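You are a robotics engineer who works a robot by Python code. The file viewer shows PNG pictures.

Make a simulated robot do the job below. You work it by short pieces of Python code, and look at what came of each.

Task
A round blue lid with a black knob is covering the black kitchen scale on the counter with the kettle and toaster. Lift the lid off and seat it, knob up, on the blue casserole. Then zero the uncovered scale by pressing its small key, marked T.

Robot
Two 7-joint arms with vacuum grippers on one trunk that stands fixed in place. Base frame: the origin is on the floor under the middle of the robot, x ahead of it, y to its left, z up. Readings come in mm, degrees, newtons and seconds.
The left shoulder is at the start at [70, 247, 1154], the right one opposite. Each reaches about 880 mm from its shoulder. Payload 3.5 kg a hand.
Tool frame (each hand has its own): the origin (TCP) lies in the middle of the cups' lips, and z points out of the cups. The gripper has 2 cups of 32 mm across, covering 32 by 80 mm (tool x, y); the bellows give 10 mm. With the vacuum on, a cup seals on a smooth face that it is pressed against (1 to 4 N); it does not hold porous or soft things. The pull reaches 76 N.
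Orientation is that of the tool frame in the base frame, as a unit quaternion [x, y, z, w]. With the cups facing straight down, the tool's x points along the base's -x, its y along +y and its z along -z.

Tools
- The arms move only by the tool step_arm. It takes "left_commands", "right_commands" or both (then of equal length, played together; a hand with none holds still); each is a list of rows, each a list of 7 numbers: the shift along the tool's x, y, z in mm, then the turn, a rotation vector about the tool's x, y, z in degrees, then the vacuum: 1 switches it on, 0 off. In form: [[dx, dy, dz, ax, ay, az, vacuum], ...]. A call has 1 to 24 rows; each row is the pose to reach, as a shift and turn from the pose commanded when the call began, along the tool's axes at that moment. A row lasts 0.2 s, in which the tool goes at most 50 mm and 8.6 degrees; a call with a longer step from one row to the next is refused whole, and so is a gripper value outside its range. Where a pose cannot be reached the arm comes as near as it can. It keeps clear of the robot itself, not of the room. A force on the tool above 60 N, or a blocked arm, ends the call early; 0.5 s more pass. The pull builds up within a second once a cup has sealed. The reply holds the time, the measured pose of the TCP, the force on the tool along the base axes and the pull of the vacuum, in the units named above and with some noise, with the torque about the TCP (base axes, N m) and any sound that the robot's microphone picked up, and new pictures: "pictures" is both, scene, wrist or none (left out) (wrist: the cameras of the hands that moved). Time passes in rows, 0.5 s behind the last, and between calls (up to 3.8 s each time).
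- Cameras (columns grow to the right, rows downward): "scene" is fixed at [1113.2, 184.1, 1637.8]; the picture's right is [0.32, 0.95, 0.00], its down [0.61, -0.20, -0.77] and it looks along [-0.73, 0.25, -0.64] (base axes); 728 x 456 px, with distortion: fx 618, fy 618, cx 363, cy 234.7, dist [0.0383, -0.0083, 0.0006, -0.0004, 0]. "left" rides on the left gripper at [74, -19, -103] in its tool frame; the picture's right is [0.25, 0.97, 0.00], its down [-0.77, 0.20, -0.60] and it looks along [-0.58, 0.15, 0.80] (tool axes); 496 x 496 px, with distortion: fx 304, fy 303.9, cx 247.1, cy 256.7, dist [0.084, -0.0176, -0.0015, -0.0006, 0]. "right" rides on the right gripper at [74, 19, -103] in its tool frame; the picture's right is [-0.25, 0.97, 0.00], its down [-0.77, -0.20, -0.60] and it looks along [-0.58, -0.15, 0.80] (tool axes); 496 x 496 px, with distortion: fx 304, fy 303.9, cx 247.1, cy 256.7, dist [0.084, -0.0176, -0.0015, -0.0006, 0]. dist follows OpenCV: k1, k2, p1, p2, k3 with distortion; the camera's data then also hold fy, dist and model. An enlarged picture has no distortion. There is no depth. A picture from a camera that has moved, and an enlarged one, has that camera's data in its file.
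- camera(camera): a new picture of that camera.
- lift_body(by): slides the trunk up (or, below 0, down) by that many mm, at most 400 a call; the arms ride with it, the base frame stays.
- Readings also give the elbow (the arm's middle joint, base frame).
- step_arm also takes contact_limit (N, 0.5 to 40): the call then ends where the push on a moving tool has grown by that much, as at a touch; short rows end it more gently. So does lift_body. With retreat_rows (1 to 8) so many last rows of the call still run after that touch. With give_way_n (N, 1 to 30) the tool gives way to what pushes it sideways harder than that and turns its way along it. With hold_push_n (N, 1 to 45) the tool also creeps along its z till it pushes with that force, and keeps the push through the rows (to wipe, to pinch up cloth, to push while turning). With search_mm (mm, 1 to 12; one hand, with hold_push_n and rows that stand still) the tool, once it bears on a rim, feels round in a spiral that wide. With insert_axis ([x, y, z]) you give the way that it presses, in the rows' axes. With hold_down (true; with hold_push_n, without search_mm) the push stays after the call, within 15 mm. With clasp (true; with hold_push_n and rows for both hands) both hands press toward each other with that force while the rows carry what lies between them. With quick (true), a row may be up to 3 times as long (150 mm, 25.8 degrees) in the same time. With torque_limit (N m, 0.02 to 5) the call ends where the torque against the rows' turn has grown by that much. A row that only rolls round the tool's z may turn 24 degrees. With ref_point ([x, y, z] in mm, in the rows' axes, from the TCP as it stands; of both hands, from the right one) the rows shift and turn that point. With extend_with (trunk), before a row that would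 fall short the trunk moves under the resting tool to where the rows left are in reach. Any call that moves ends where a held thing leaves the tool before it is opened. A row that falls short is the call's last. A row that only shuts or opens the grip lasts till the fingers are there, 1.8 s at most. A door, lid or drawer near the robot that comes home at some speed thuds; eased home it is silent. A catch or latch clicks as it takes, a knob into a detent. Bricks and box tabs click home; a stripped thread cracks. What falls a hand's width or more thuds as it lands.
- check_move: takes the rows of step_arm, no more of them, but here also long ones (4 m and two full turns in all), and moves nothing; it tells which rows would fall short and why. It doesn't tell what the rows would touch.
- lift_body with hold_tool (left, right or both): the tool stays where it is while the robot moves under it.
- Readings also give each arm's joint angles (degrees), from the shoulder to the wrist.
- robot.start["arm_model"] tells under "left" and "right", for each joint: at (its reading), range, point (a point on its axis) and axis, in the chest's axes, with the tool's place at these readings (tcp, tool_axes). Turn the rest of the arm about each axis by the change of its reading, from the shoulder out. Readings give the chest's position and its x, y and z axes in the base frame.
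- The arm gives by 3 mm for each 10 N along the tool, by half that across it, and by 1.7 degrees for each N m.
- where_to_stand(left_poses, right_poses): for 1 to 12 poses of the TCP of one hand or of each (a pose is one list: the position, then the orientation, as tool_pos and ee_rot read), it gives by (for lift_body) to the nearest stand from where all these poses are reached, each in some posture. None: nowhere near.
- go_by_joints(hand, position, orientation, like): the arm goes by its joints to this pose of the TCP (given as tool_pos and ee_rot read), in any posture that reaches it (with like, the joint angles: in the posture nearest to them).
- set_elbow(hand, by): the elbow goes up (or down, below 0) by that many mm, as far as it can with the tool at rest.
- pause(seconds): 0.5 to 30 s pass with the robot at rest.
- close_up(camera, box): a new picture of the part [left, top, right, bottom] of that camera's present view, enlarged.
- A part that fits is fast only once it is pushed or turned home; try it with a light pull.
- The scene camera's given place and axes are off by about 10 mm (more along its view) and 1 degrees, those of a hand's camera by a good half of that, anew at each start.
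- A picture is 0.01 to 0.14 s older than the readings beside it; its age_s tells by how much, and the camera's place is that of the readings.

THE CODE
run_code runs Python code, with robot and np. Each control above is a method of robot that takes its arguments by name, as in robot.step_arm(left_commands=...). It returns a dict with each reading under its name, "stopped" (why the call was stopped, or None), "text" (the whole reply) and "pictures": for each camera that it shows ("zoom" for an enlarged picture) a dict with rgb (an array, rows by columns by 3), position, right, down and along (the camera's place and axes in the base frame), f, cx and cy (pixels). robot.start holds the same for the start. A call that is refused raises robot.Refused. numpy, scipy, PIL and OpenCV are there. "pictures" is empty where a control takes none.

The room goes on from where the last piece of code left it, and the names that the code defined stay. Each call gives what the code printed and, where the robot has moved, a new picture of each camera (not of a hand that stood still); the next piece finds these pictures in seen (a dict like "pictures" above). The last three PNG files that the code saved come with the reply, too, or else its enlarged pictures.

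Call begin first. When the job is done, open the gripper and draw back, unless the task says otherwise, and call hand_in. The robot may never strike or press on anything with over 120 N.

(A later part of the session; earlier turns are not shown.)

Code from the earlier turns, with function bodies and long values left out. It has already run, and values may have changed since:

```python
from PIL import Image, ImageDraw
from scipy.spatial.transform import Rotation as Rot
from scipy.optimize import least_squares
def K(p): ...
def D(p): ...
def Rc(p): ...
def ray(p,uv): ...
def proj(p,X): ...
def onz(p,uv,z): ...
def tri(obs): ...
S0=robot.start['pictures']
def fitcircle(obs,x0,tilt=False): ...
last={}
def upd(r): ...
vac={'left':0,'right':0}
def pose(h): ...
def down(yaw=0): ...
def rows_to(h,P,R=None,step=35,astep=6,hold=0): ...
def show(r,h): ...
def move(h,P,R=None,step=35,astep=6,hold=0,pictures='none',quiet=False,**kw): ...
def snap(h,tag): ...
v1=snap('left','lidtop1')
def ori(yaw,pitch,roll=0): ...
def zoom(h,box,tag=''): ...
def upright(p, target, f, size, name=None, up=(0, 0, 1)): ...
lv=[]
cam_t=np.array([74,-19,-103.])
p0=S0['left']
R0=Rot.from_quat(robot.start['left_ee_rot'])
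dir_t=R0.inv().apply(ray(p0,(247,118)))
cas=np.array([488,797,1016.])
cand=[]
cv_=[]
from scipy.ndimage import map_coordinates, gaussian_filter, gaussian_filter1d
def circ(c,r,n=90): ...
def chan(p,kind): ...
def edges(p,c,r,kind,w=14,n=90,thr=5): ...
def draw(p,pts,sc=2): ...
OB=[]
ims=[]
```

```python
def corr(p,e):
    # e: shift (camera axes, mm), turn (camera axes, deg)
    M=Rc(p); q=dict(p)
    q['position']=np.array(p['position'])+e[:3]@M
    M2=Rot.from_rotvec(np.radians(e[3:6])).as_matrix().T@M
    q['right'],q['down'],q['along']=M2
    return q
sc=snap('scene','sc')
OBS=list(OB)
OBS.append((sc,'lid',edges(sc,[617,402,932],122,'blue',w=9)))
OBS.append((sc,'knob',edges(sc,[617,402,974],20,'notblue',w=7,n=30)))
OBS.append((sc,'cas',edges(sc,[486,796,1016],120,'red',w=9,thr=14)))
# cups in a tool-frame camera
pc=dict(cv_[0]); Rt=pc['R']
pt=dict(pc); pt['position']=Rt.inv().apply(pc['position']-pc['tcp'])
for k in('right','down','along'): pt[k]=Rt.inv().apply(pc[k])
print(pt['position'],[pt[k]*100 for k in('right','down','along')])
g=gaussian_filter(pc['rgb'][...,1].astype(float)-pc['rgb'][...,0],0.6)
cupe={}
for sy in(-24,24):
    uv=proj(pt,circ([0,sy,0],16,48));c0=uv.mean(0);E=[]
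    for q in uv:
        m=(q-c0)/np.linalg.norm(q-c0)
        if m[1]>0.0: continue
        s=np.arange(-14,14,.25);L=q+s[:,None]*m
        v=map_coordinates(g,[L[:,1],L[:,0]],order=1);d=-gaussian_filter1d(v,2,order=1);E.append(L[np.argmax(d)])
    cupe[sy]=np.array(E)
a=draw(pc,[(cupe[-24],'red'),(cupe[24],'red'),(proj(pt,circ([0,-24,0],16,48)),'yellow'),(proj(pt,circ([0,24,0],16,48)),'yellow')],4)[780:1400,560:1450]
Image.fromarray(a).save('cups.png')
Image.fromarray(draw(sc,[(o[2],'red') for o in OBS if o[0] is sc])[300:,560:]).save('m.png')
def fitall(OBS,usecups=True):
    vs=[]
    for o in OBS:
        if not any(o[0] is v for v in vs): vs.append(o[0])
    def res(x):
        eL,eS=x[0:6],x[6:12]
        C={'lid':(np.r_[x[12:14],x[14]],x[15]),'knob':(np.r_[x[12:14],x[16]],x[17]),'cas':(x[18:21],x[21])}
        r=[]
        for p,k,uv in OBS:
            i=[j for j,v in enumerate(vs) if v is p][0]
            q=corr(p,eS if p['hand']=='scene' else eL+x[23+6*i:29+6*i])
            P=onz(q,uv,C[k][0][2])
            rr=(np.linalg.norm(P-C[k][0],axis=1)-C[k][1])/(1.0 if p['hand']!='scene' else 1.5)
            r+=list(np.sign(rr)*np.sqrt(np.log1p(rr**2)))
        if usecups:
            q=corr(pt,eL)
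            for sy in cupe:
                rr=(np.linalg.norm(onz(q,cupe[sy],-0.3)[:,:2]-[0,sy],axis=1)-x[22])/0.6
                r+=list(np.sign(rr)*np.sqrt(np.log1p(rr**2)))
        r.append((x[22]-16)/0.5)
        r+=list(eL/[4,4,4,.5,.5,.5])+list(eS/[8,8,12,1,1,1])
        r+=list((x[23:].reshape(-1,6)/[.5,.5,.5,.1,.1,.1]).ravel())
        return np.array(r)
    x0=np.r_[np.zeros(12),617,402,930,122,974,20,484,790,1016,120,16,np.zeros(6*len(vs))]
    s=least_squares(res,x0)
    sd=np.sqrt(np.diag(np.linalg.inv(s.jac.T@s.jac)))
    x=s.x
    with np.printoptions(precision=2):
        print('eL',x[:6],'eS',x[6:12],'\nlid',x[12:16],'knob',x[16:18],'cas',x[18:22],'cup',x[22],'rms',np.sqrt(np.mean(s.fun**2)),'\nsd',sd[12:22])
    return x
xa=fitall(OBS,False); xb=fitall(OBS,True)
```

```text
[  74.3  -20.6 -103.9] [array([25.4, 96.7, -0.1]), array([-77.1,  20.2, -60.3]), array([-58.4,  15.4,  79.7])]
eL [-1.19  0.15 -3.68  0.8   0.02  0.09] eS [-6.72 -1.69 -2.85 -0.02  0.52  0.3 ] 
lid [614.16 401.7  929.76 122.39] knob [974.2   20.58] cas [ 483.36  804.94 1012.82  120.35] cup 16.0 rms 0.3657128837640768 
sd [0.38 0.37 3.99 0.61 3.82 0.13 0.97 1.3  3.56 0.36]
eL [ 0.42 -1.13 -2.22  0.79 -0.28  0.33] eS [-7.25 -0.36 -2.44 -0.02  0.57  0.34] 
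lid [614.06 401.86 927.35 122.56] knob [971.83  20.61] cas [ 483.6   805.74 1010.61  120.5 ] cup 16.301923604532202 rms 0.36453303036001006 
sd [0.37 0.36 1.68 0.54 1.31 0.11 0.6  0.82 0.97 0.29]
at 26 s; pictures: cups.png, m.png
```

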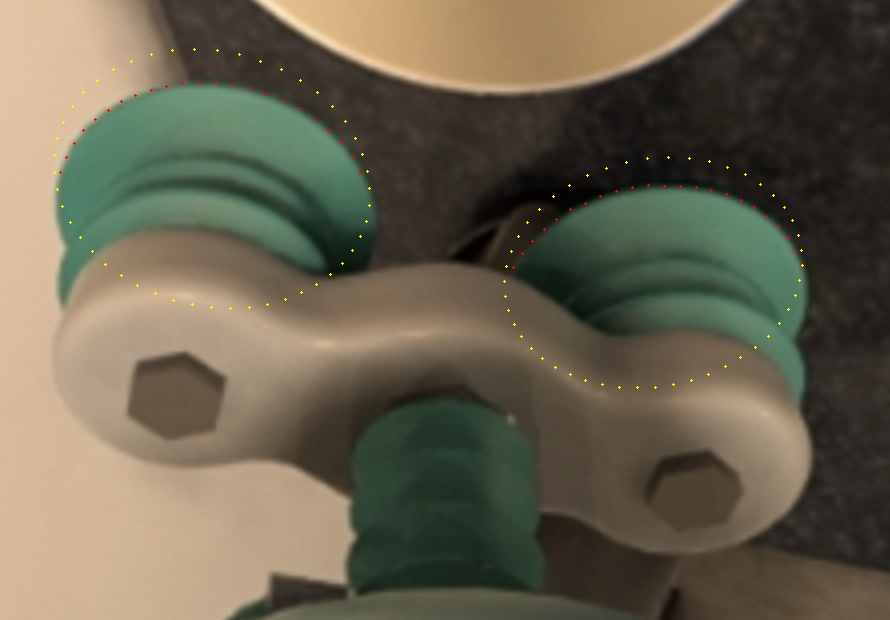

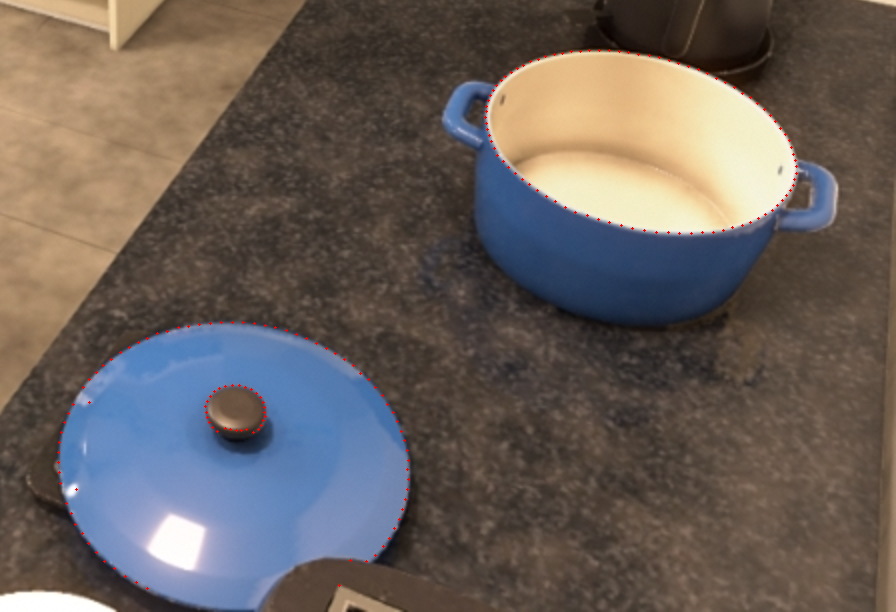

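```python
eL=xb[:6];eS=xb[6:12]
KN=np.array([614.1,401.8,980.]); CAS=np.array([483.5,805.5,1011.])
YAW=-36.5; RG=down(YAW); cup=RG.apply([0,24,0]); print(cup)
r=upd(robot.lift_body(by=110)); print(r['text'])
for zc_ in (1060,1090,1120,1140):
    P=np.r_[CAS[:2],zc_]-cup
    print(zc_,robot.check_move(left_commands=rows_to('left',P,RG,step=100,astep=20))['text'])
print(robot.check_move(left_commands=rows_to('left',KN-cup,RG,step=100,astep=20))['text'])
```

```text
[14.3 19.3  0. ]
time_s: 28.2
left_tool_pos: [411.8, 704.5, 1364.6]
left_ee_rot: [0.001, 0.977, 0.171, 0.13]
left_ft_force: [-0.5, 0.0, 0.3]
left_wrist_torque: [0.02, 0.01, 0.01]
left_pull: 0.0
left_joint angles: [153.0, 12.5, -75.5, 77.7, -46.1, -46.3, -25.7]
left_elbow: [233.0, 353.8, 1563.5]
right_tool_pos: [441.2, 229.2, 1083.7]
right_ee_rot: [-0.324, 0.78, 0.208, 0.494]
right_ft_force: [0.7, 0.0, 1.7]
right_wrist_torque: [-0.02, -0.01, 0.02]
right_pull: 0.0
right_joint angles: [112.9, -15.5, 64.7, 109.7, 36.0, 52.1, -18.7]
right_elbow: [382.0, -122.6, 1380.4]
trunk travel left (down, up): [-760.0, 80.0]
chest position: [0.5, -0.1, 1263.6]
chest axes: [[1.0, 0.0, -0.0004], [0.0, 1.0, -0.0004], [0.0004, 0.0004, 1.0]]
1060 every row is in reach
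1090 every row is in reach
1120 every row is in reach
1140 every row is in reach
every row is in reach
at 28 s; pictures: scene, right, left
```

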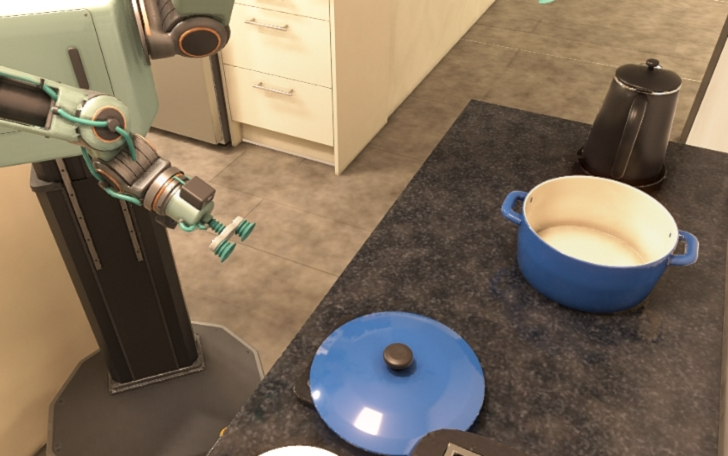

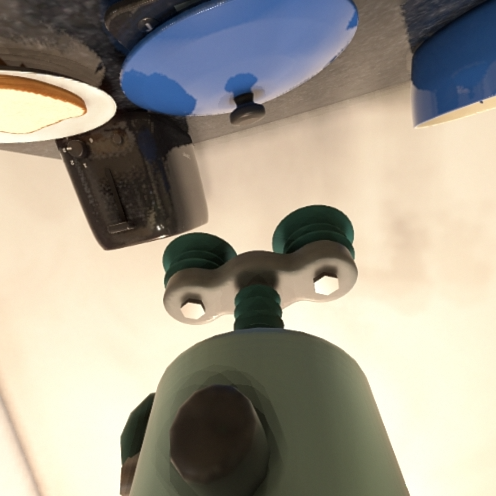

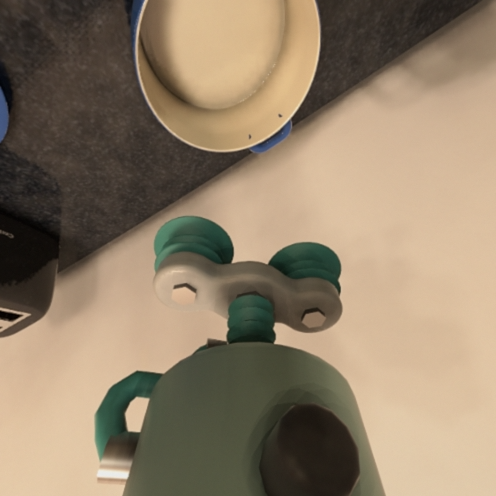

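```python
r=move('right',[415,205,1050],ori(52,80))
def settle(h,P,R,n=2,tol=0.5):
    for i in range(n):
        p,q=pose(h)
        if np.linalg.norm(p-P)<tol and (q.inv()*R).magnitude()<np.radians(.25): break
        r=move(h,P,R,hold=2,quiet=True)
    print('at',pose(h)[0],'err',pose(h)[0]-P,np.degrees((pose(h)[1]*R.inv()).as_rotvec()))
r=move('left',np.r_[KN[:2],1180]-cup,RG)
r=move('left',np.r_[KN[:2],1010]-cup,RG,step=25,hold=2)
settle('left',np.r_[KN[:2],1010]-cup,RG)
print(last['left_joint angles'],last['left_elbow'])
```

```text
stopped None pos [413.8, 205.0, 1050.5] q [-0.337, 0.688, 0.279, 0.579] F [0.0, 0.0, -0.3] T [-0.02, 0.04, 0.0] pull 0.0
stopped None pos [599.6, 383.2, 1180.9] q [0.312, 0.95, 0.001, -0.003] F [0.3, 0.4, -1.1] T [-0.03, 0.02, -0.03] pull 0.0
stopped None pos [601.9, 381.8, 1009.3] q [0.313, 0.95, 0.001, 0.002] F [0.7, -0.7, 0.8] T [0.03, 0.01, -0.04] pull 0.1
at [ 600.8  381.5 1010.9] err [ 1.  -1.   0.9] [-0.  -0.1  0. ]
[116.0, -4.9, -40.5, 81.2, -46.3, -31.9, -23.9] [402.2, 234.4, 1399.8]
at 37 s; pictures: scene, right, left
```

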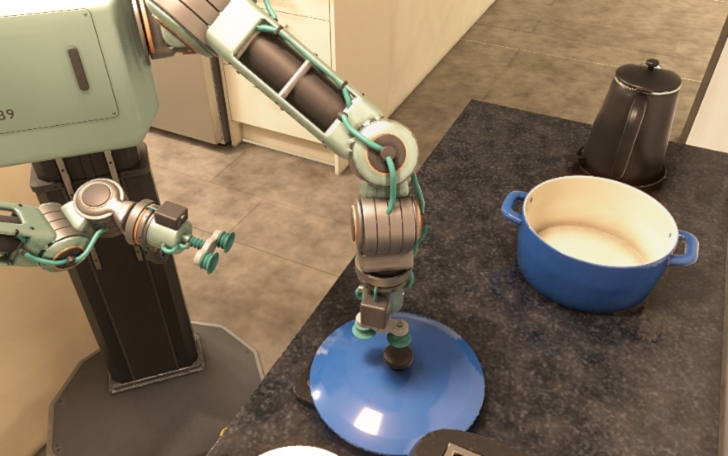

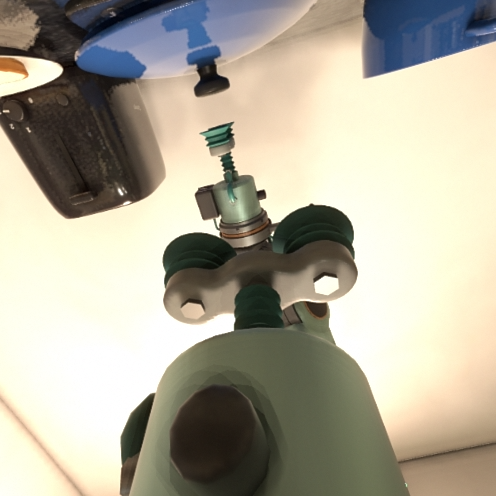

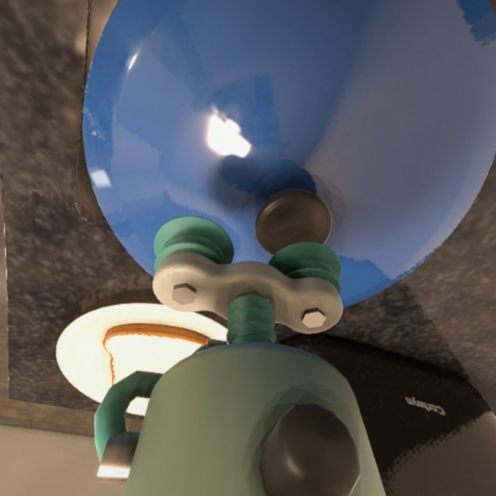

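```python
def rel(h,d,n=None,hold=0,step=10,rot=(0,0,0),pictures='none',**kw):
    p,r=pose(h); dt=r.inv().apply(np.array(d,float)); a=r.inv().apply(np.array(rot,float))
    if n is None: n=int(max(1,np.ceil(np.linalg.norm(dt)/step),np.ceil(np.linalg.norm(a)/3)))
    rows=[list(dt*i/n)+list(a*i/n)+[vac[h]] for i in list(range(1,n+1))+[n]*hold]
    r=upd(robot.step_arm(**{h+'_commands':rows},pictures=pictures,**kw)); show(r,h); return r
def avgpose(h,n=4):
    P=[];Q=[];F=[];T=[]
    for i in range(n):
        r=upd(robot.pause(seconds=0.5));P.append(r[h+'_tool_pos']);Q.append(r[h+'_ee_rot']);F.append(r[h+'_ft_force']);T.append(r[h+'_wrist_torque'])
    P=np.mean(P,0);R=Rot.from_quat(Q).mean()
    last[h+'_tool_pos']=P;last[h+'_ee_rot']=R.as_quat()
    with np.printoptions(precision=2): print('avg',P,'F',np.mean(F,0),'T',np.mean(T,0),'pull',r[h+'_pull'])
    return P,R
r=rel('left',[-1,0.7,-23],hold=2)
P,R=avgpose('left'); print('cup',P+R.apply([0,24,0]))
zl1=zoom('left',[240,200,370,330])
c=proj(seen['right'],KN+[0,0,5]); zr=zoom('right',[int(c[0]-40),int(c[1]-40),int(c[0]+40),int(c[1]+40)])
ur=upright(zr,KN+[0,0,5],2400,(496,496))
zs1=zoom('scene',[350,320,446,380])
zl1c=corr(zl1,eL)
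a=draw(zl1,[(proj(zl1c,circ(np.r_[KN[:2],972],20.6,60)),'red'),(proj(zl1c,circ(P+R.apply([0,24,0]),16.3,60)),'yellow')],1)
Image.fromarray(np.hstack([a,ur['rgb']])).save('m.png');Image.fromarray(zs1['rgb']).save('s.png')
```

```text
stopped None pos [600.2, 382.7, 987.2] q [0.316, 0.949, -0.001, 0.001] F [-0.1, -0.2, -0.3] T [-0.01, 0.01, 0.01] pull 0.1
avg [600.2  382.73 987.52] F [ 0.3   0.57 -0.18] T [ 0. -0.  0.] pull 0.0
cup [614.6 401.9 987.5]
at 40 s; pictures: scene, left, m.png, s.png
```

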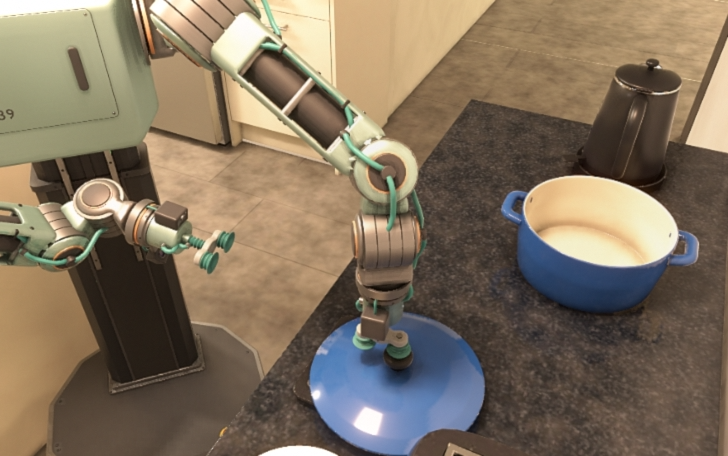

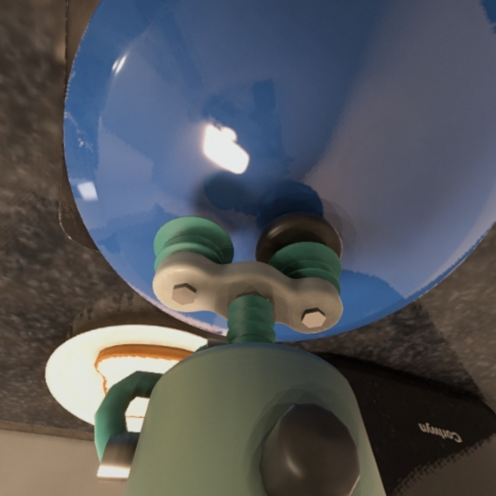

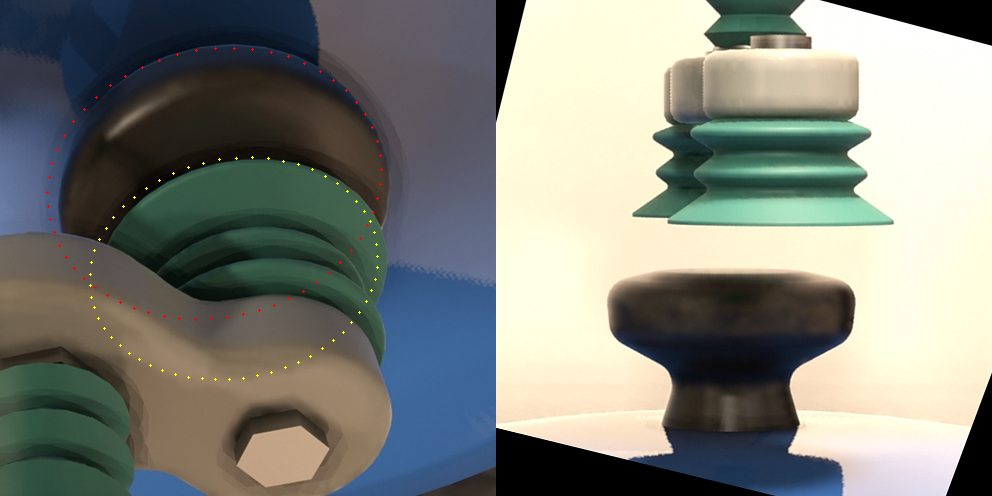

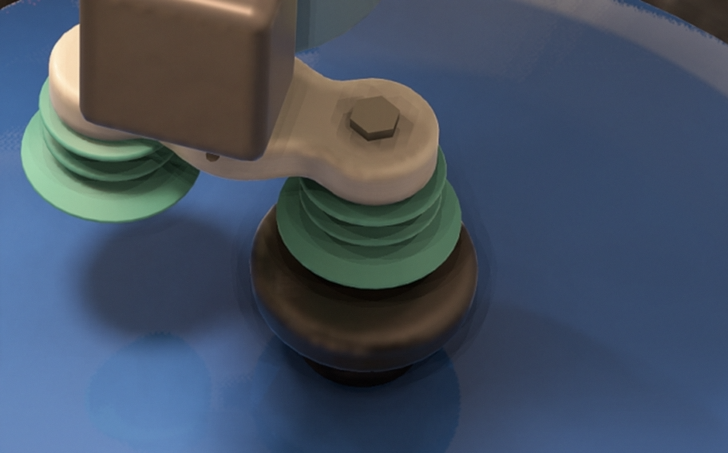

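```python
vac['left']=1
r=rel('left',[0,0,-14],n=14,contact_limit=3.5)
r=upd(robot.pause(seconds=1.5));show(r,'left')
zr=zoom('right',[int(c[0]-40),int(c[1]-40),int(c[0]+40),int(c[1]+40)])
ur=upright(zr,KN+[0,0,5],2400,(496,496),'m.png')
```

```text
stopped stopped in row 7 (left hand): the force on the tool changed by as much as was asked; the commanded pose now lies on the row's line, as far along as the tool got pos [600.6, 382.9, 977.5] q [0.317, 0.948, 0.013, 0.005] F [-1.2, 0.2, 0.9] T [0.72, -0.52, 0.03] pull 38.0
stopped None pos [600.7, 382.9, 977.5] q [0.317, 0.948, 0.013, 0.005] F [-1.0, 0.1, 0.6] T [0.71, -0.54, 0.01] pull 37.3
at 44 s; pictures: scene, left, m.png
```

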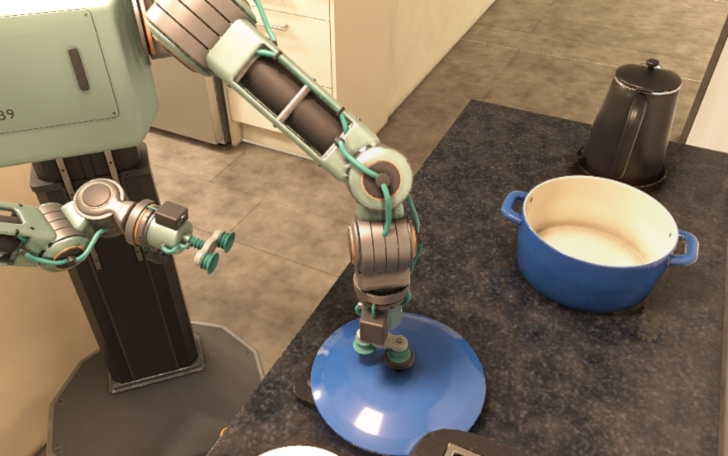

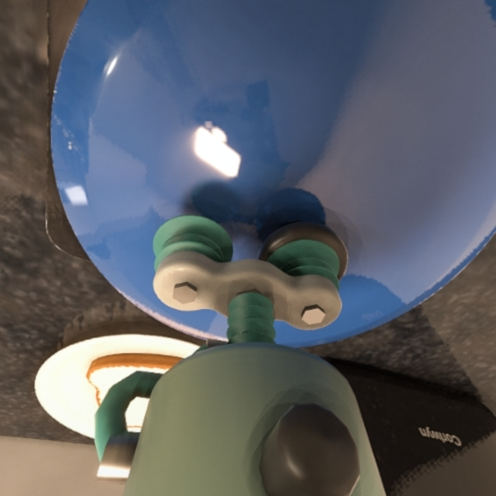

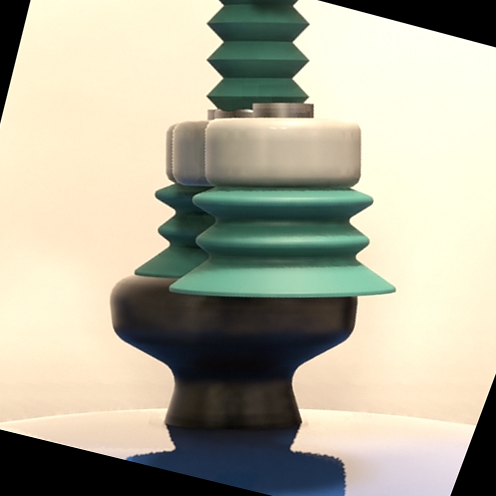

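```python
for i in range(2):
    r=rel('left',[0,0,10],n=8,hold=3)
    if r['stopped']: break
zr=zoom('right',[60,0,340,200])
ur=upright(zr,KN+[0,0,-10],1200,(1000,400),'m.png')
```

```text
stopped None pos [599.7, 383.3, 991.2] q [0.316, 0.949, -0.004, -0.002] F [-0.5, 0.0, -11.9] T [0.5, -0.36, 0.01] pull 37.5
stopped None pos [600.1, 383.5, 1002.7] q [0.316, 0.949, -0.004, -0.002] F [0.5, -0.2, -11.0] T [0.51, -0.37, 0.01] pull 38.1
at 49 s; pictures: scene, left, m.png
```

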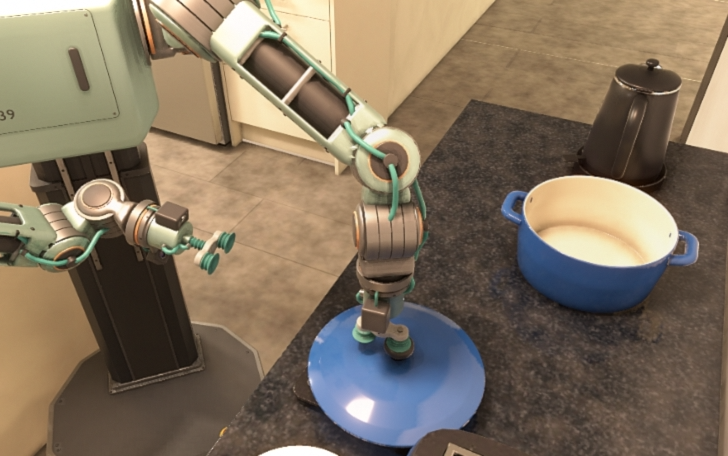

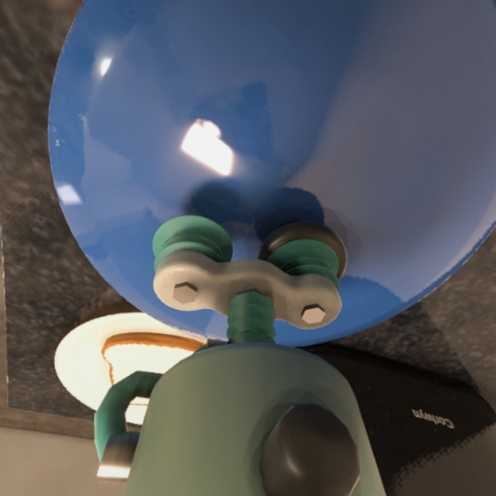

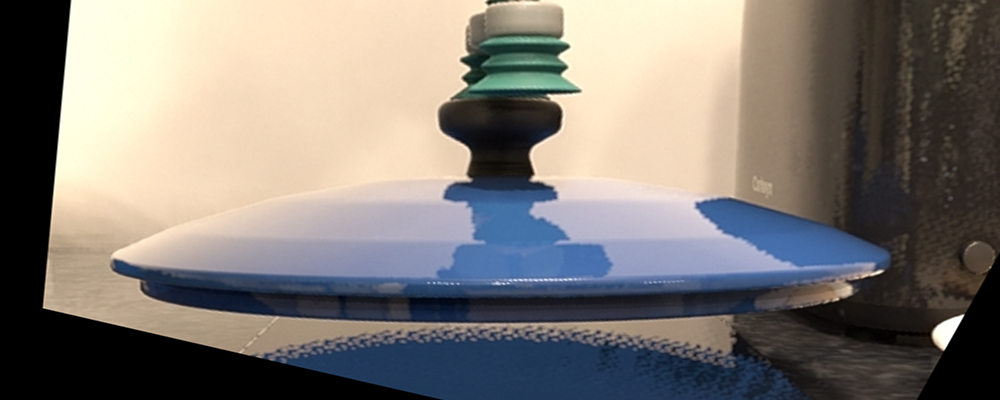

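```python
r=rel('left',[-20,0,122],n=22,hold=2)
P,R=avgpose('left')
hl=snap('left','held');hs=snap('scene','held');hr=snap('right','held')
c0=P+R.apply([0,24,0])+[0,0,-52]
def fit_tilt(obs,c0,r0,fixr=True):
    def res(x):
        n=np.array([x[3],x[4],1.]);n/=np.linalg.norm(n);rr=[]
        for p,uv in obs:
            d=ray(p,uv);o=p['position'];t=((x[:3]-o)@n)/(d@n)
            rr+=list(np.linalg.norm(o+d*t[:,None]-x[:3],axis=1)-r0)
        return np.array(rr)
    s=least_squares(res,np.r_[c0,0,0],loss='cauchy',f_scale=0.7)
    return s.x[:3],np.degrees(s.x[3:]),np.median(np.abs(s.fun))
ql=corr(hl,eL);qs=corr(hs,eS)
el=edges(ql,c0,122.5,'blue',w=16,n=180);es=edges(qs,c0,122.5,'blue',w=9,n=120)
with np.printoptions(precision=2):
    print('nominal',c0)
    print(fit_tilt([(ql,el)],c0,122.56));print(fit_tilt([(qs,es)],c0,122.56));print(fit_tilt([(ql,el),(qs,es)],c0,122.56))
Image.fromarray(np.hstack([draw(hl,[(el,'red')],1)[:456],draw(hs,[(es,'red')],1)])).save('m.png')
```

```text
stopped None pos [578.4, 381.2, 1122.5] q [0.316, 0.949, -0.004, -0.002] F [0.0, 0.2, -11.6] T [0.49, -0.39, 0.0] pull 37.6
avg [ 578.48  381.1  1122.22] F [  0.12   0.38 -11.5 ] T [ 0.48 -0.38  0.01] pull 37.9
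nominal [ 592.86  400.31 1070.01]
(array([ 594.48,  397.21, 1068.31]), array([1.64, 1.23]), np.float64(0.1750513803831737))
(array([ 592.43,  400.16, 1069.71]), array([2.52, 2.57]), np.float64(0.3064809662279586))
(array([ 593.03,  400.17, 1069.22]), array([1.62, 2.4 ]), np.float64(0.4103157097246779))
at 56 s; pictures: scene, left, m.png
```

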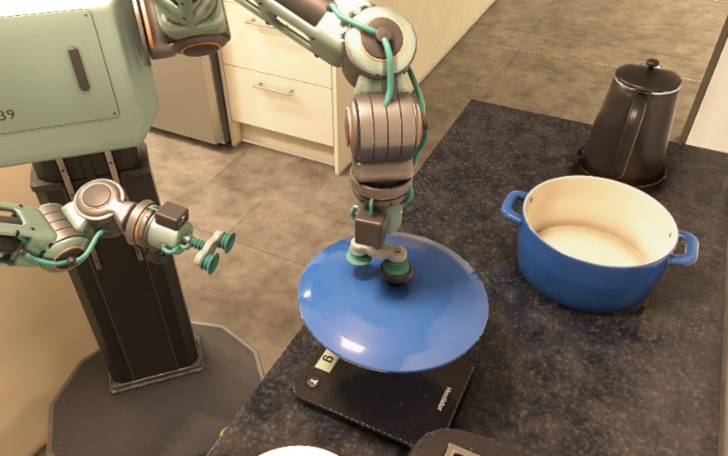

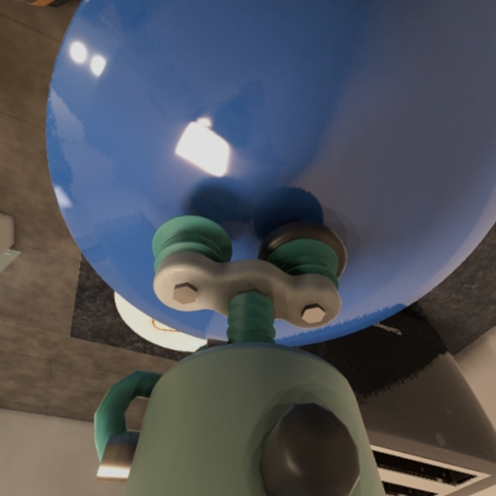

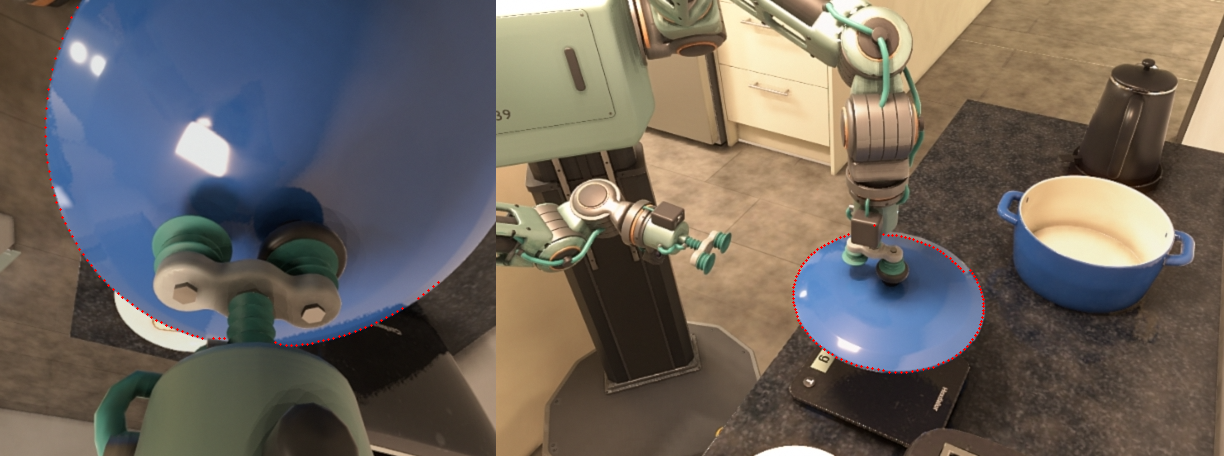

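```python
offs=np.array([593.03,400.17,1069.22])-P
dR=Rot.from_rotvec(np.radians([2.3,-1.7,0]))
offs2=dR.apply(offs); off_t=R.inv().apply(offs)
tgt=CAS+[0,0,55]-offs2; print(tgt,offs2)
rows=rows_to('left',tgt,dR*R,step=100); print(robot.check_move(left_commands=rows)['text'])
d=R.inv().apply(tgt-P);a=np.degrees((R.inv()*dR*R).as_rotvec())
s=(1-np.cos(np.linspace(0,np.pi,24)[1:]))/2; s=np.r_[s,1]
r=upd(robot.step_arm(left_commands=[list(d*k)+list(a*k)+[1] for k in s]));show(r,'left')
print(r['left_joint angles'],r['left_elbow'],r['chest position'])
```

```text
[ 467.4  784.3 1117.7] [ 16.1  21.2 -51.7]
every row is in reach
stopped None pos [468.5, 785.7, 1120.2] q [0.316, 0.949, 0.021, 0.005] F [-0.6, -0.4, -11.5] T [0.5, -0.35, 0.03] pull 37.9
[121.8, 49.9, -40.3, 32.3, -45.2, -70.0, -52.3] [264.7, 532.1, 1356.5] [1.6, 1.9, 1264.1]
at 62 s; pictures: scene, left
```

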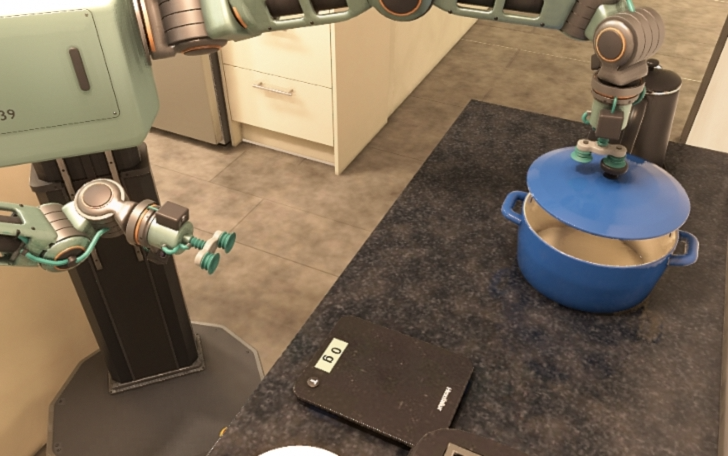

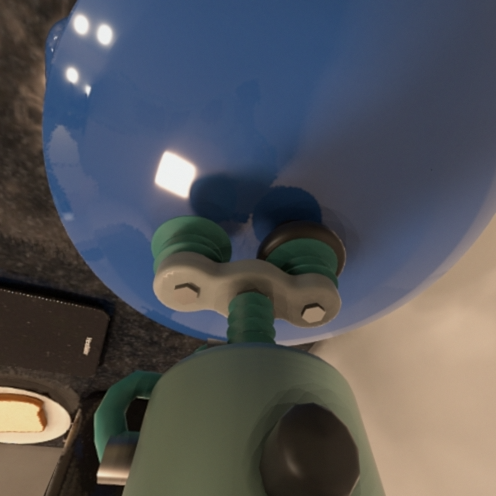

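```python
Rv2=ori(76,76);Pv2=[420,330,1068]
print(robot.check_move(right_commands=rows_to('right',Pv2,Rv2))['text'])
r=move('right',Pv2,Rv2,hold=2);print(r['right_elbow'])
def measure():
    global hl,hs,ur
    P,R=avgpose('left',3)
    hl=snap('left','held');hr=snap('right','held')
    hs=zoom('scene',[490,130,720,274])
    c0=P+R.apply(off_t)
    ql=corr(hl,eL);qs=corr(hs,eS)
    el=edges(ql,c0,122.5,'blue',w=16,n=180);es=edges(qs,c0,122.5,'blue',w=20,n=120,thr=3)
    with np.printoptions(precision=2):
        print('nominal',c0)
        print('left',fit_tilt([(ql,el)],c0,122.56));print('scene',fit_tilt([(qs,es)],c0,122.56));print('both',fit_tilt([(ql,el),(qs,es)],c0,122.56))
    c=proj(hr,CAS+[0,0,20]);zr=zoom('right',[int(c[0]-90),int(c[1]-90),int(c[0]+90),int(c[1]+90)])
    ur=upright(zr,CAS+[0,0,20],2200,(1100,440),'side.png')
    Image.fromarray(np.hstack([draw(hl,[(el,'red')],1)[:450],draw(hs,[(es,'red')],1)[:450]])).save('m.png')
measure()
```

```text
every row is in reach
stopped None pos [419.1, 329.6, 1070.0] q [-0.486, 0.622, 0.377, 0.485] F [-0.2, -0.3, -0.1] T [0.01, -0.03, -0.03] pull 0.1
[415.8, -154.9, 1256.0]
avg [ 467.03  787.13 1119.8 ] F [ -0.23   0.03 -12.33] T [ 0.47 -0.35 -0.02] pull 37.4
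nominal [ 483.11  808.45 1068.11]
left (array([ 481.72,  806.61, 1068.11]), array([1.41, 1.5 ]), np.float64(0.10776319538283019))
scene (array([ 480.88,  805.54, 1065.31]), array([1.73, 0.55]), np.float64(0.22103237318231095))
both (array([ 483.1 ,  803.79, 1067.13]), array([1.42, 0.51]), np.float64(0.29897928164165677))
at 66 s; pictures: scene, right, side.png, m.png
```

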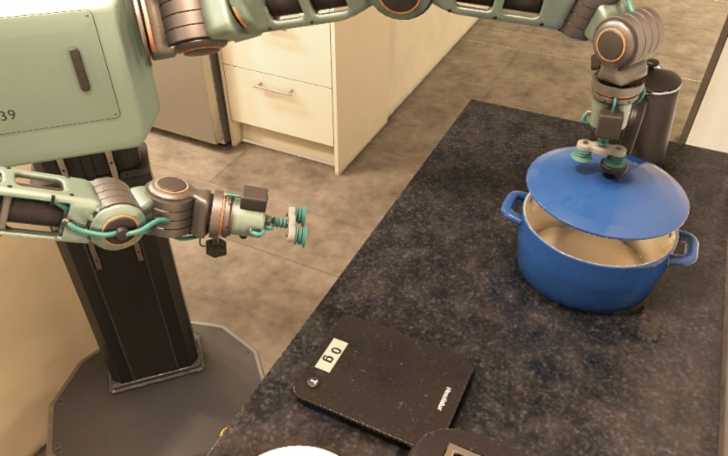

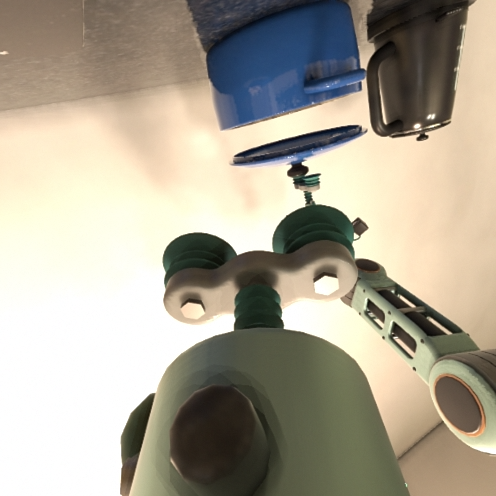

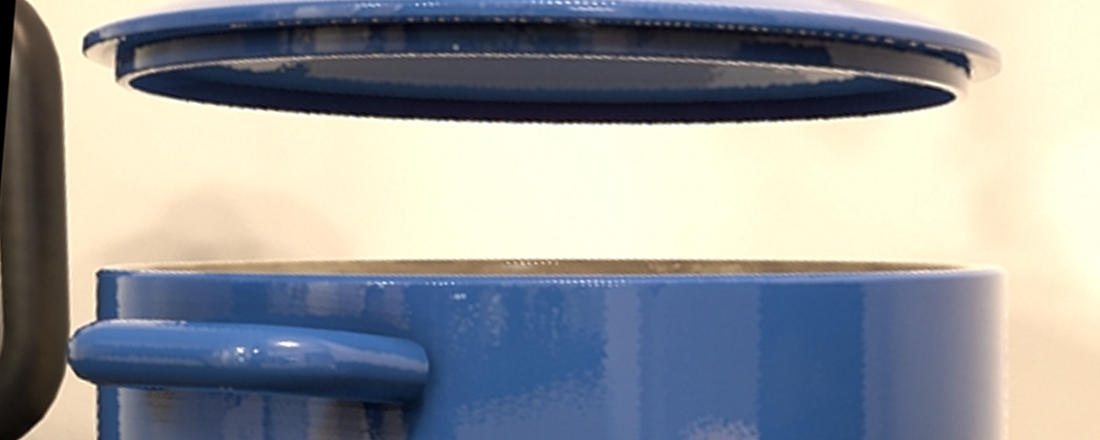

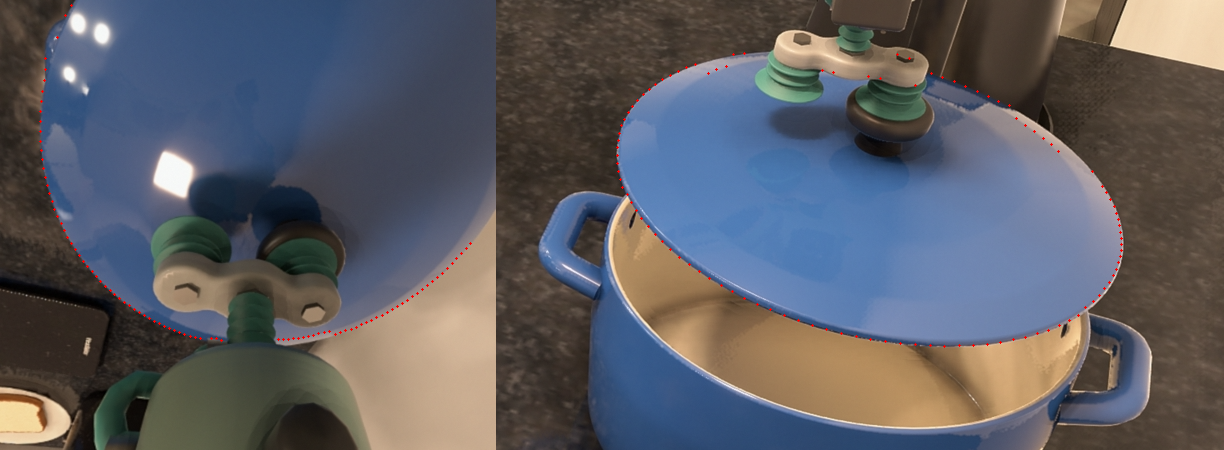

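```python
r=rel('left',[1.3,-0.7,-38],n=14,rot=(0.9,-1.4,0),hold=3,contact_limit=6)
measure()
```

```text
stopped None pos [469.2, 785.2, 1081.4] q [0.314, 0.949, 0.031, 0.015] F [0.4, -0.1, -11.6] T [0.44, -0.32, 0.01] pull 37.8
avg [ 469.3   785.27 1081.37] F [  0.53   0.07 -11.6 ] T [ 0.47 -0.35  0.02] pull 37.8
nominal [ 486.61  807.29 1030.37]
left (array([ 483.76,  813.33, 1037.46]), array([5.83, 3.17]), np.float64(0.31945882310985496))
scene (array([ 483.8 ,  804.1 , 1028.05]), array([0.62, 0.26]), np.float64(0.21247168122094706))
both (array([ 485.34,  802.1 , 1029.83]), array([0.64, 0.47]), np.float64(0.25654358373937214))
at 71 s; pictures: scene, left, side.png, m.png
```

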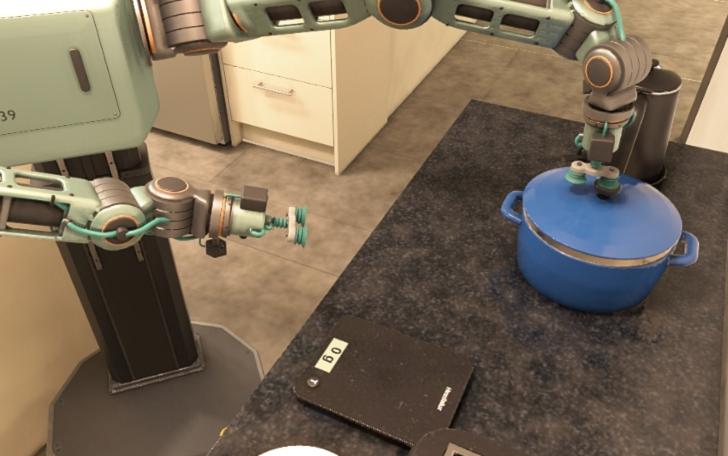

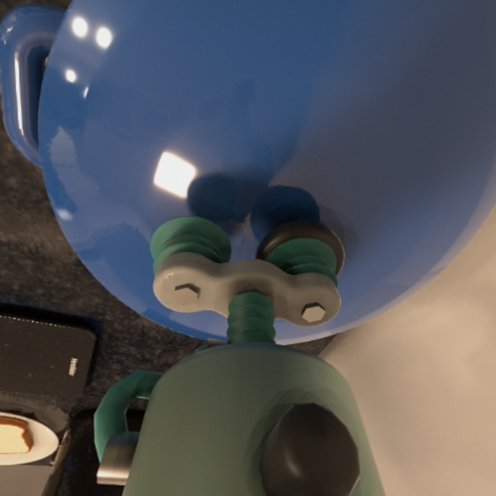

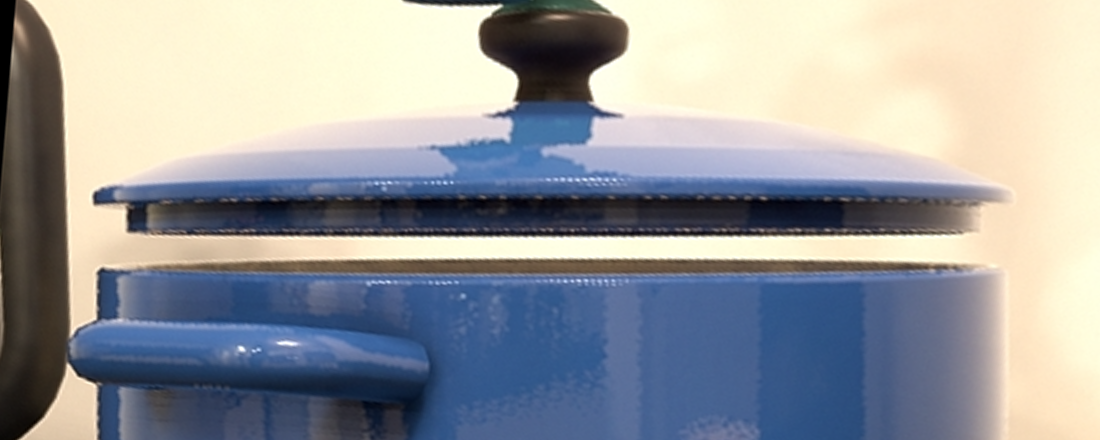

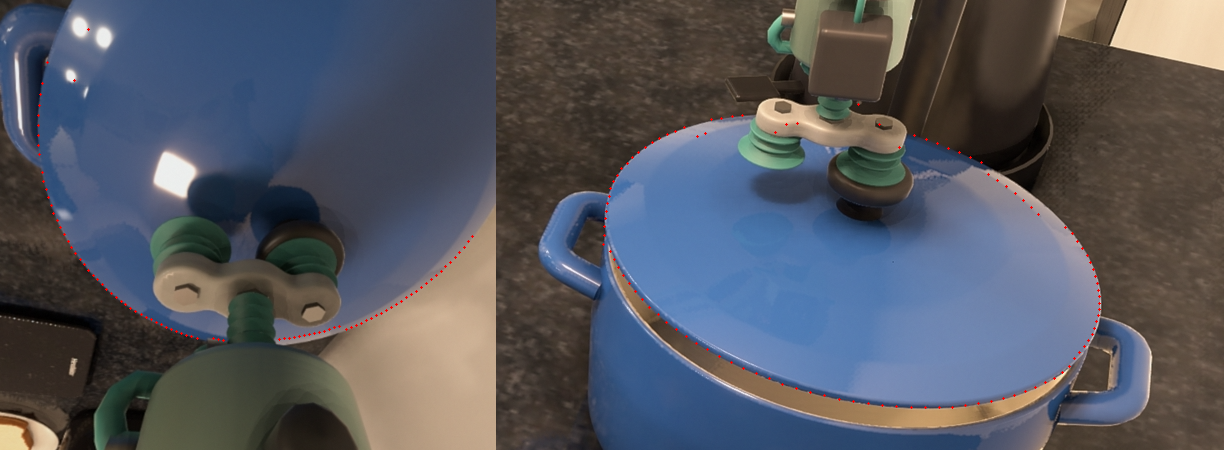

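```python
r=rel('left',[0,1.2,-5],n=3,hold=1,contact_limit=6)
r=rel('left',[0,0,-20],n=20,contact_limit=8)
measure()
```

```text
stopped None pos [467.7, 786.2, 1077.2] q [0.314, 0.949, 0.031, 0.015] F [0.6, -0.2, -10.7] T [0.49, -0.35, 0.05] pull 37.9
stopped stopped in row 17 (left hand): the force on the tool changed by as much as was asked; the commanded pose now lies on the row's line, as far along as the tool got pos [470.0, 785.5, 1065.2] q [0.314, 0.949, 0.036, 0.014] F [1.0, 0.3, -10.2] T [0.52, -0.38, 0.03] pull 37.9
avg [ 469.57  785.53 1065.47] F [-0.13  0.1  -9.03] T [ 0.76 -0.41 -0.  ] pull 37.8
nominal [ 487.08  807.81 1014.65]
left (array([ 480.23,  830.07, 1032.73]), array([9.79, 4.19]), np.float64(0.3566462650181137))
scene (array([ 482.98,  807.21, 1010.62]), array([ 0.53, -0.27]), np.float64(0.3929284319700912))
both (array([ 484.75,  805.03, 1012.64]), array([ 0.2 , -0.33]), np.float64(0.5738763313929667))
at 78 s; pictures: scene, left, side.png, m.png
```

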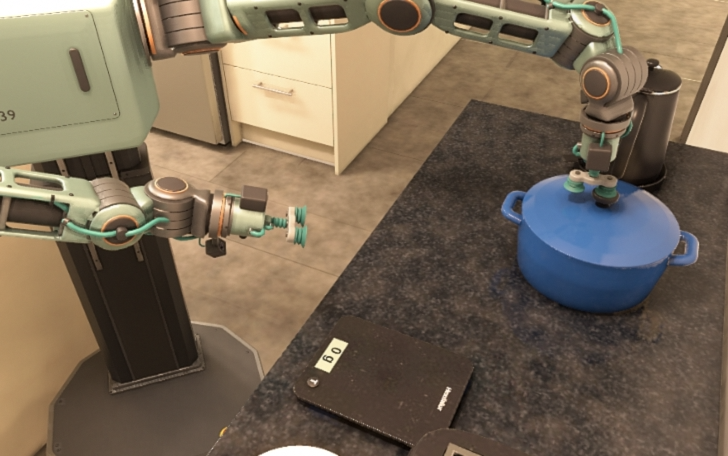

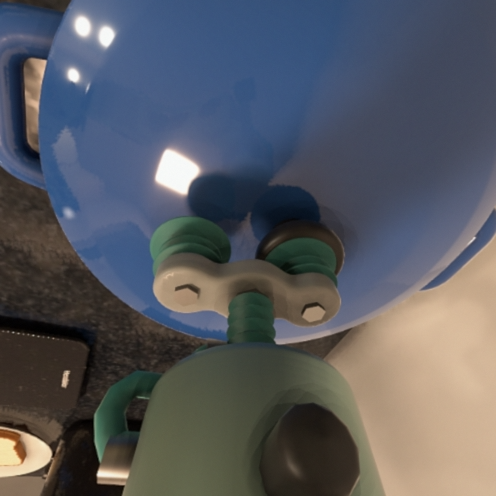

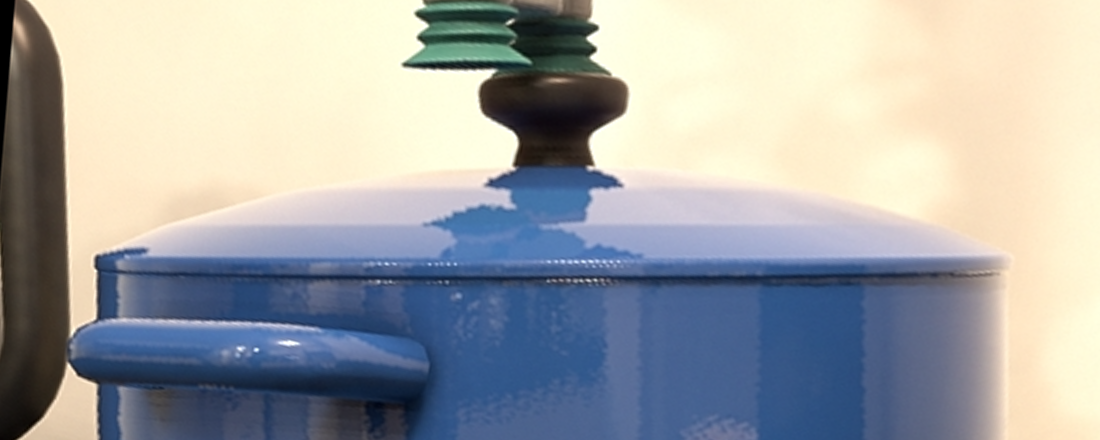

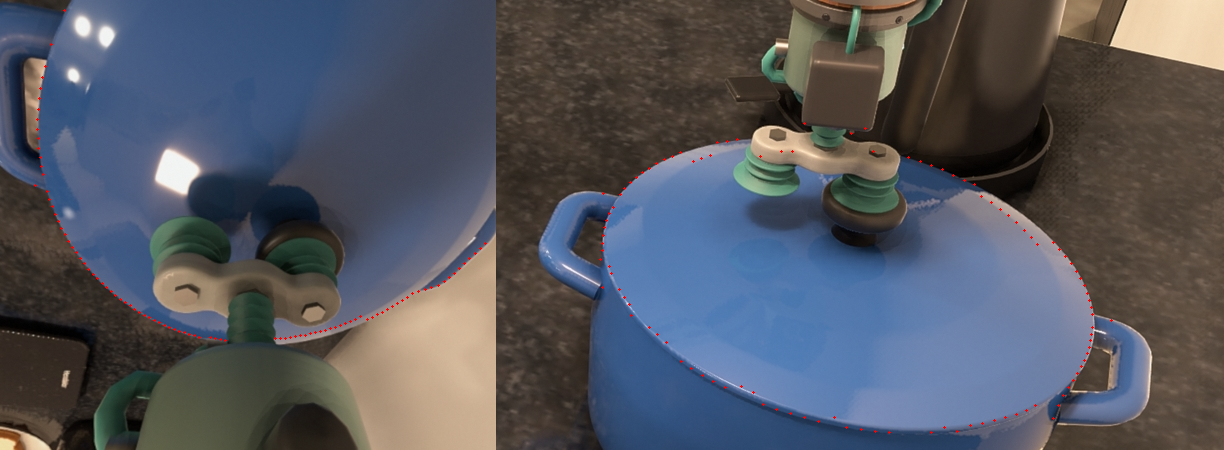

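```python
for i in range(4):
    r=rel('left',[0,0,-1.5],n=2,hold=3)
    if r['left_ft_force'][2]>0: break
```

```text
stopped None pos [469.3, 785.5, 1065.4] q [0.315, 0.948, 0.035, 0.017] F [-0.1, 1.0, -7.4] T [0.78, -0.44, 0.01] pull 38.3
stopped None pos [469.3, 785.5, 1065.3] q [0.315, 0.948, 0.036, 0.017] F [-0.5, -0.7, -6.3] T [0.79, -0.46, -0.01] pull 37.5
stopped None pos [469.2, 785.2, 1065.1] q [0.314, 0.949, 0.037, 0.017] F [0.3, 2.8, -0.9] T [0.77, -0.43, -0.01] pull 37.9
stopped None pos [468.6, 786.1, 1064.1] q [0.314, 0.949, 0.037, 0.017] F [0.5, 2.3, 1.9] T [0.8, -0.51, 0.02] pull 37.9
at 82 s; pictures: scene
```

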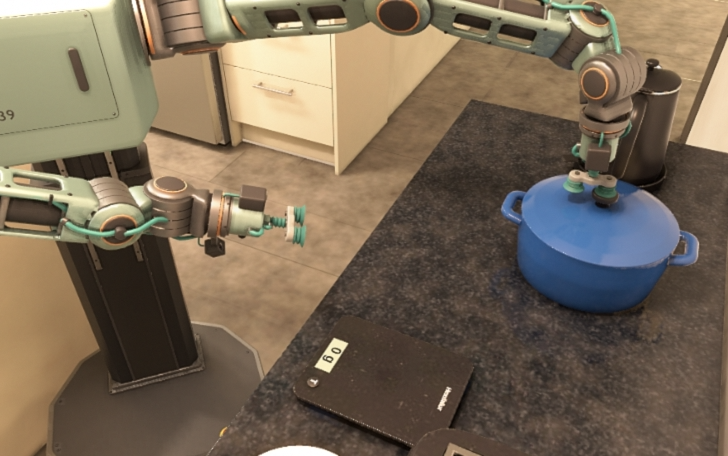

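```python
vac['left']=0
r=rel('left',[0,0,0],n=1,hold=5)
print(r['text'])
if r['left_pull']<2:
    r=rel('left',[0,0,20],n=6,hold=1)
    r=rel('left',[-25,-35,70],n=6,hold=1)
    c=proj(seen['right'],CAS+[0,0,20]);zr=zoom('right',[int(c[0]-90),int(c[1]-90),int(c[0]+90),int(c[1]+90)])
    ur=upright(zr,CAS+[0,0,20],2200,(1100,440),'side.png')
    Image.fromarray(zoom('scene',[490,150,720,314])['rgb']).save('s1.png')
    zsc=zoom('scene',[280,305,490,456]);Image.fromarray(zsc['rgb']).save('s2.png')
```

```text
stopped None pos [467.7, 785.9, 1059.5] q [0.315, 0.948, 0.032, 0.017] F [-0.4, -1.5, 1.0] T [-0.01, -0.06, 0.01] pull 0.0
time_s: 85.2
left_tool_pos: [467.7, 785.9, 1059.5]
left_ee_rot: [0.315, 0.948, 0.032, 0.017]
left_ft_force: [-0.4, -1.5, 1.0]
left_mean force: [-0.09, -0.14, 1.38]
left_wrist_torque: [-0.01, -0.06, 0.01]
left_pull: 0.0
left_joint angles: [115.3, 49.3, -41.5, 36.1, -45.6, -58.6, -52.5]
left_elbow: [275.4, 531.9, 1336.6]
right_tool_pos: [417.5, 325.8, 1071.2]
right_ee_rot: [-0.486, 0.621, 0.377, 0.486]
right_ft_force: [-0.2, -0.1, -0.8]
right_mean force: [-0.04, 0.03, 0.03]
right_wrist_torque: [0.03, 0.02, 0.02]
right_pull: 0.0
right_joint angles: [90.9, -10.6, 63.2, 93.5, -11.5, 27.2, -83.6]
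right_elbow: [417.6, -154.6, 1254.6]
left joints allow a turn about the tool's z of: [130.0, -310.0]
trunk travel left (down, up): [-759.0, 81.0]
chest position: [0.2, 0.7, 1264.2]
chest axes: [[1.0, 0.0, 0.0001], [0.0, 1.0, -0.0001], [-0.0001, 0.0001, 1.0]]
stopped None pos [469.1, 786.0, 1077.0] q [0.315, 0.949, 0.032, 0.017] F [0.3, -0.2, 0.0] T [0.01, 0.03, 0.01] pull 0.0
stopped None pos [444.1, 751.7, 1148.8] q [0.315, 0.949, 0.032, 0.017] F [-0.4, 0.3, -0.8] T [-0.01, 0.01, -0.01] pull 0.0
at 89 s; pictures: scene, left, side.png, s1.png, s2.png
```

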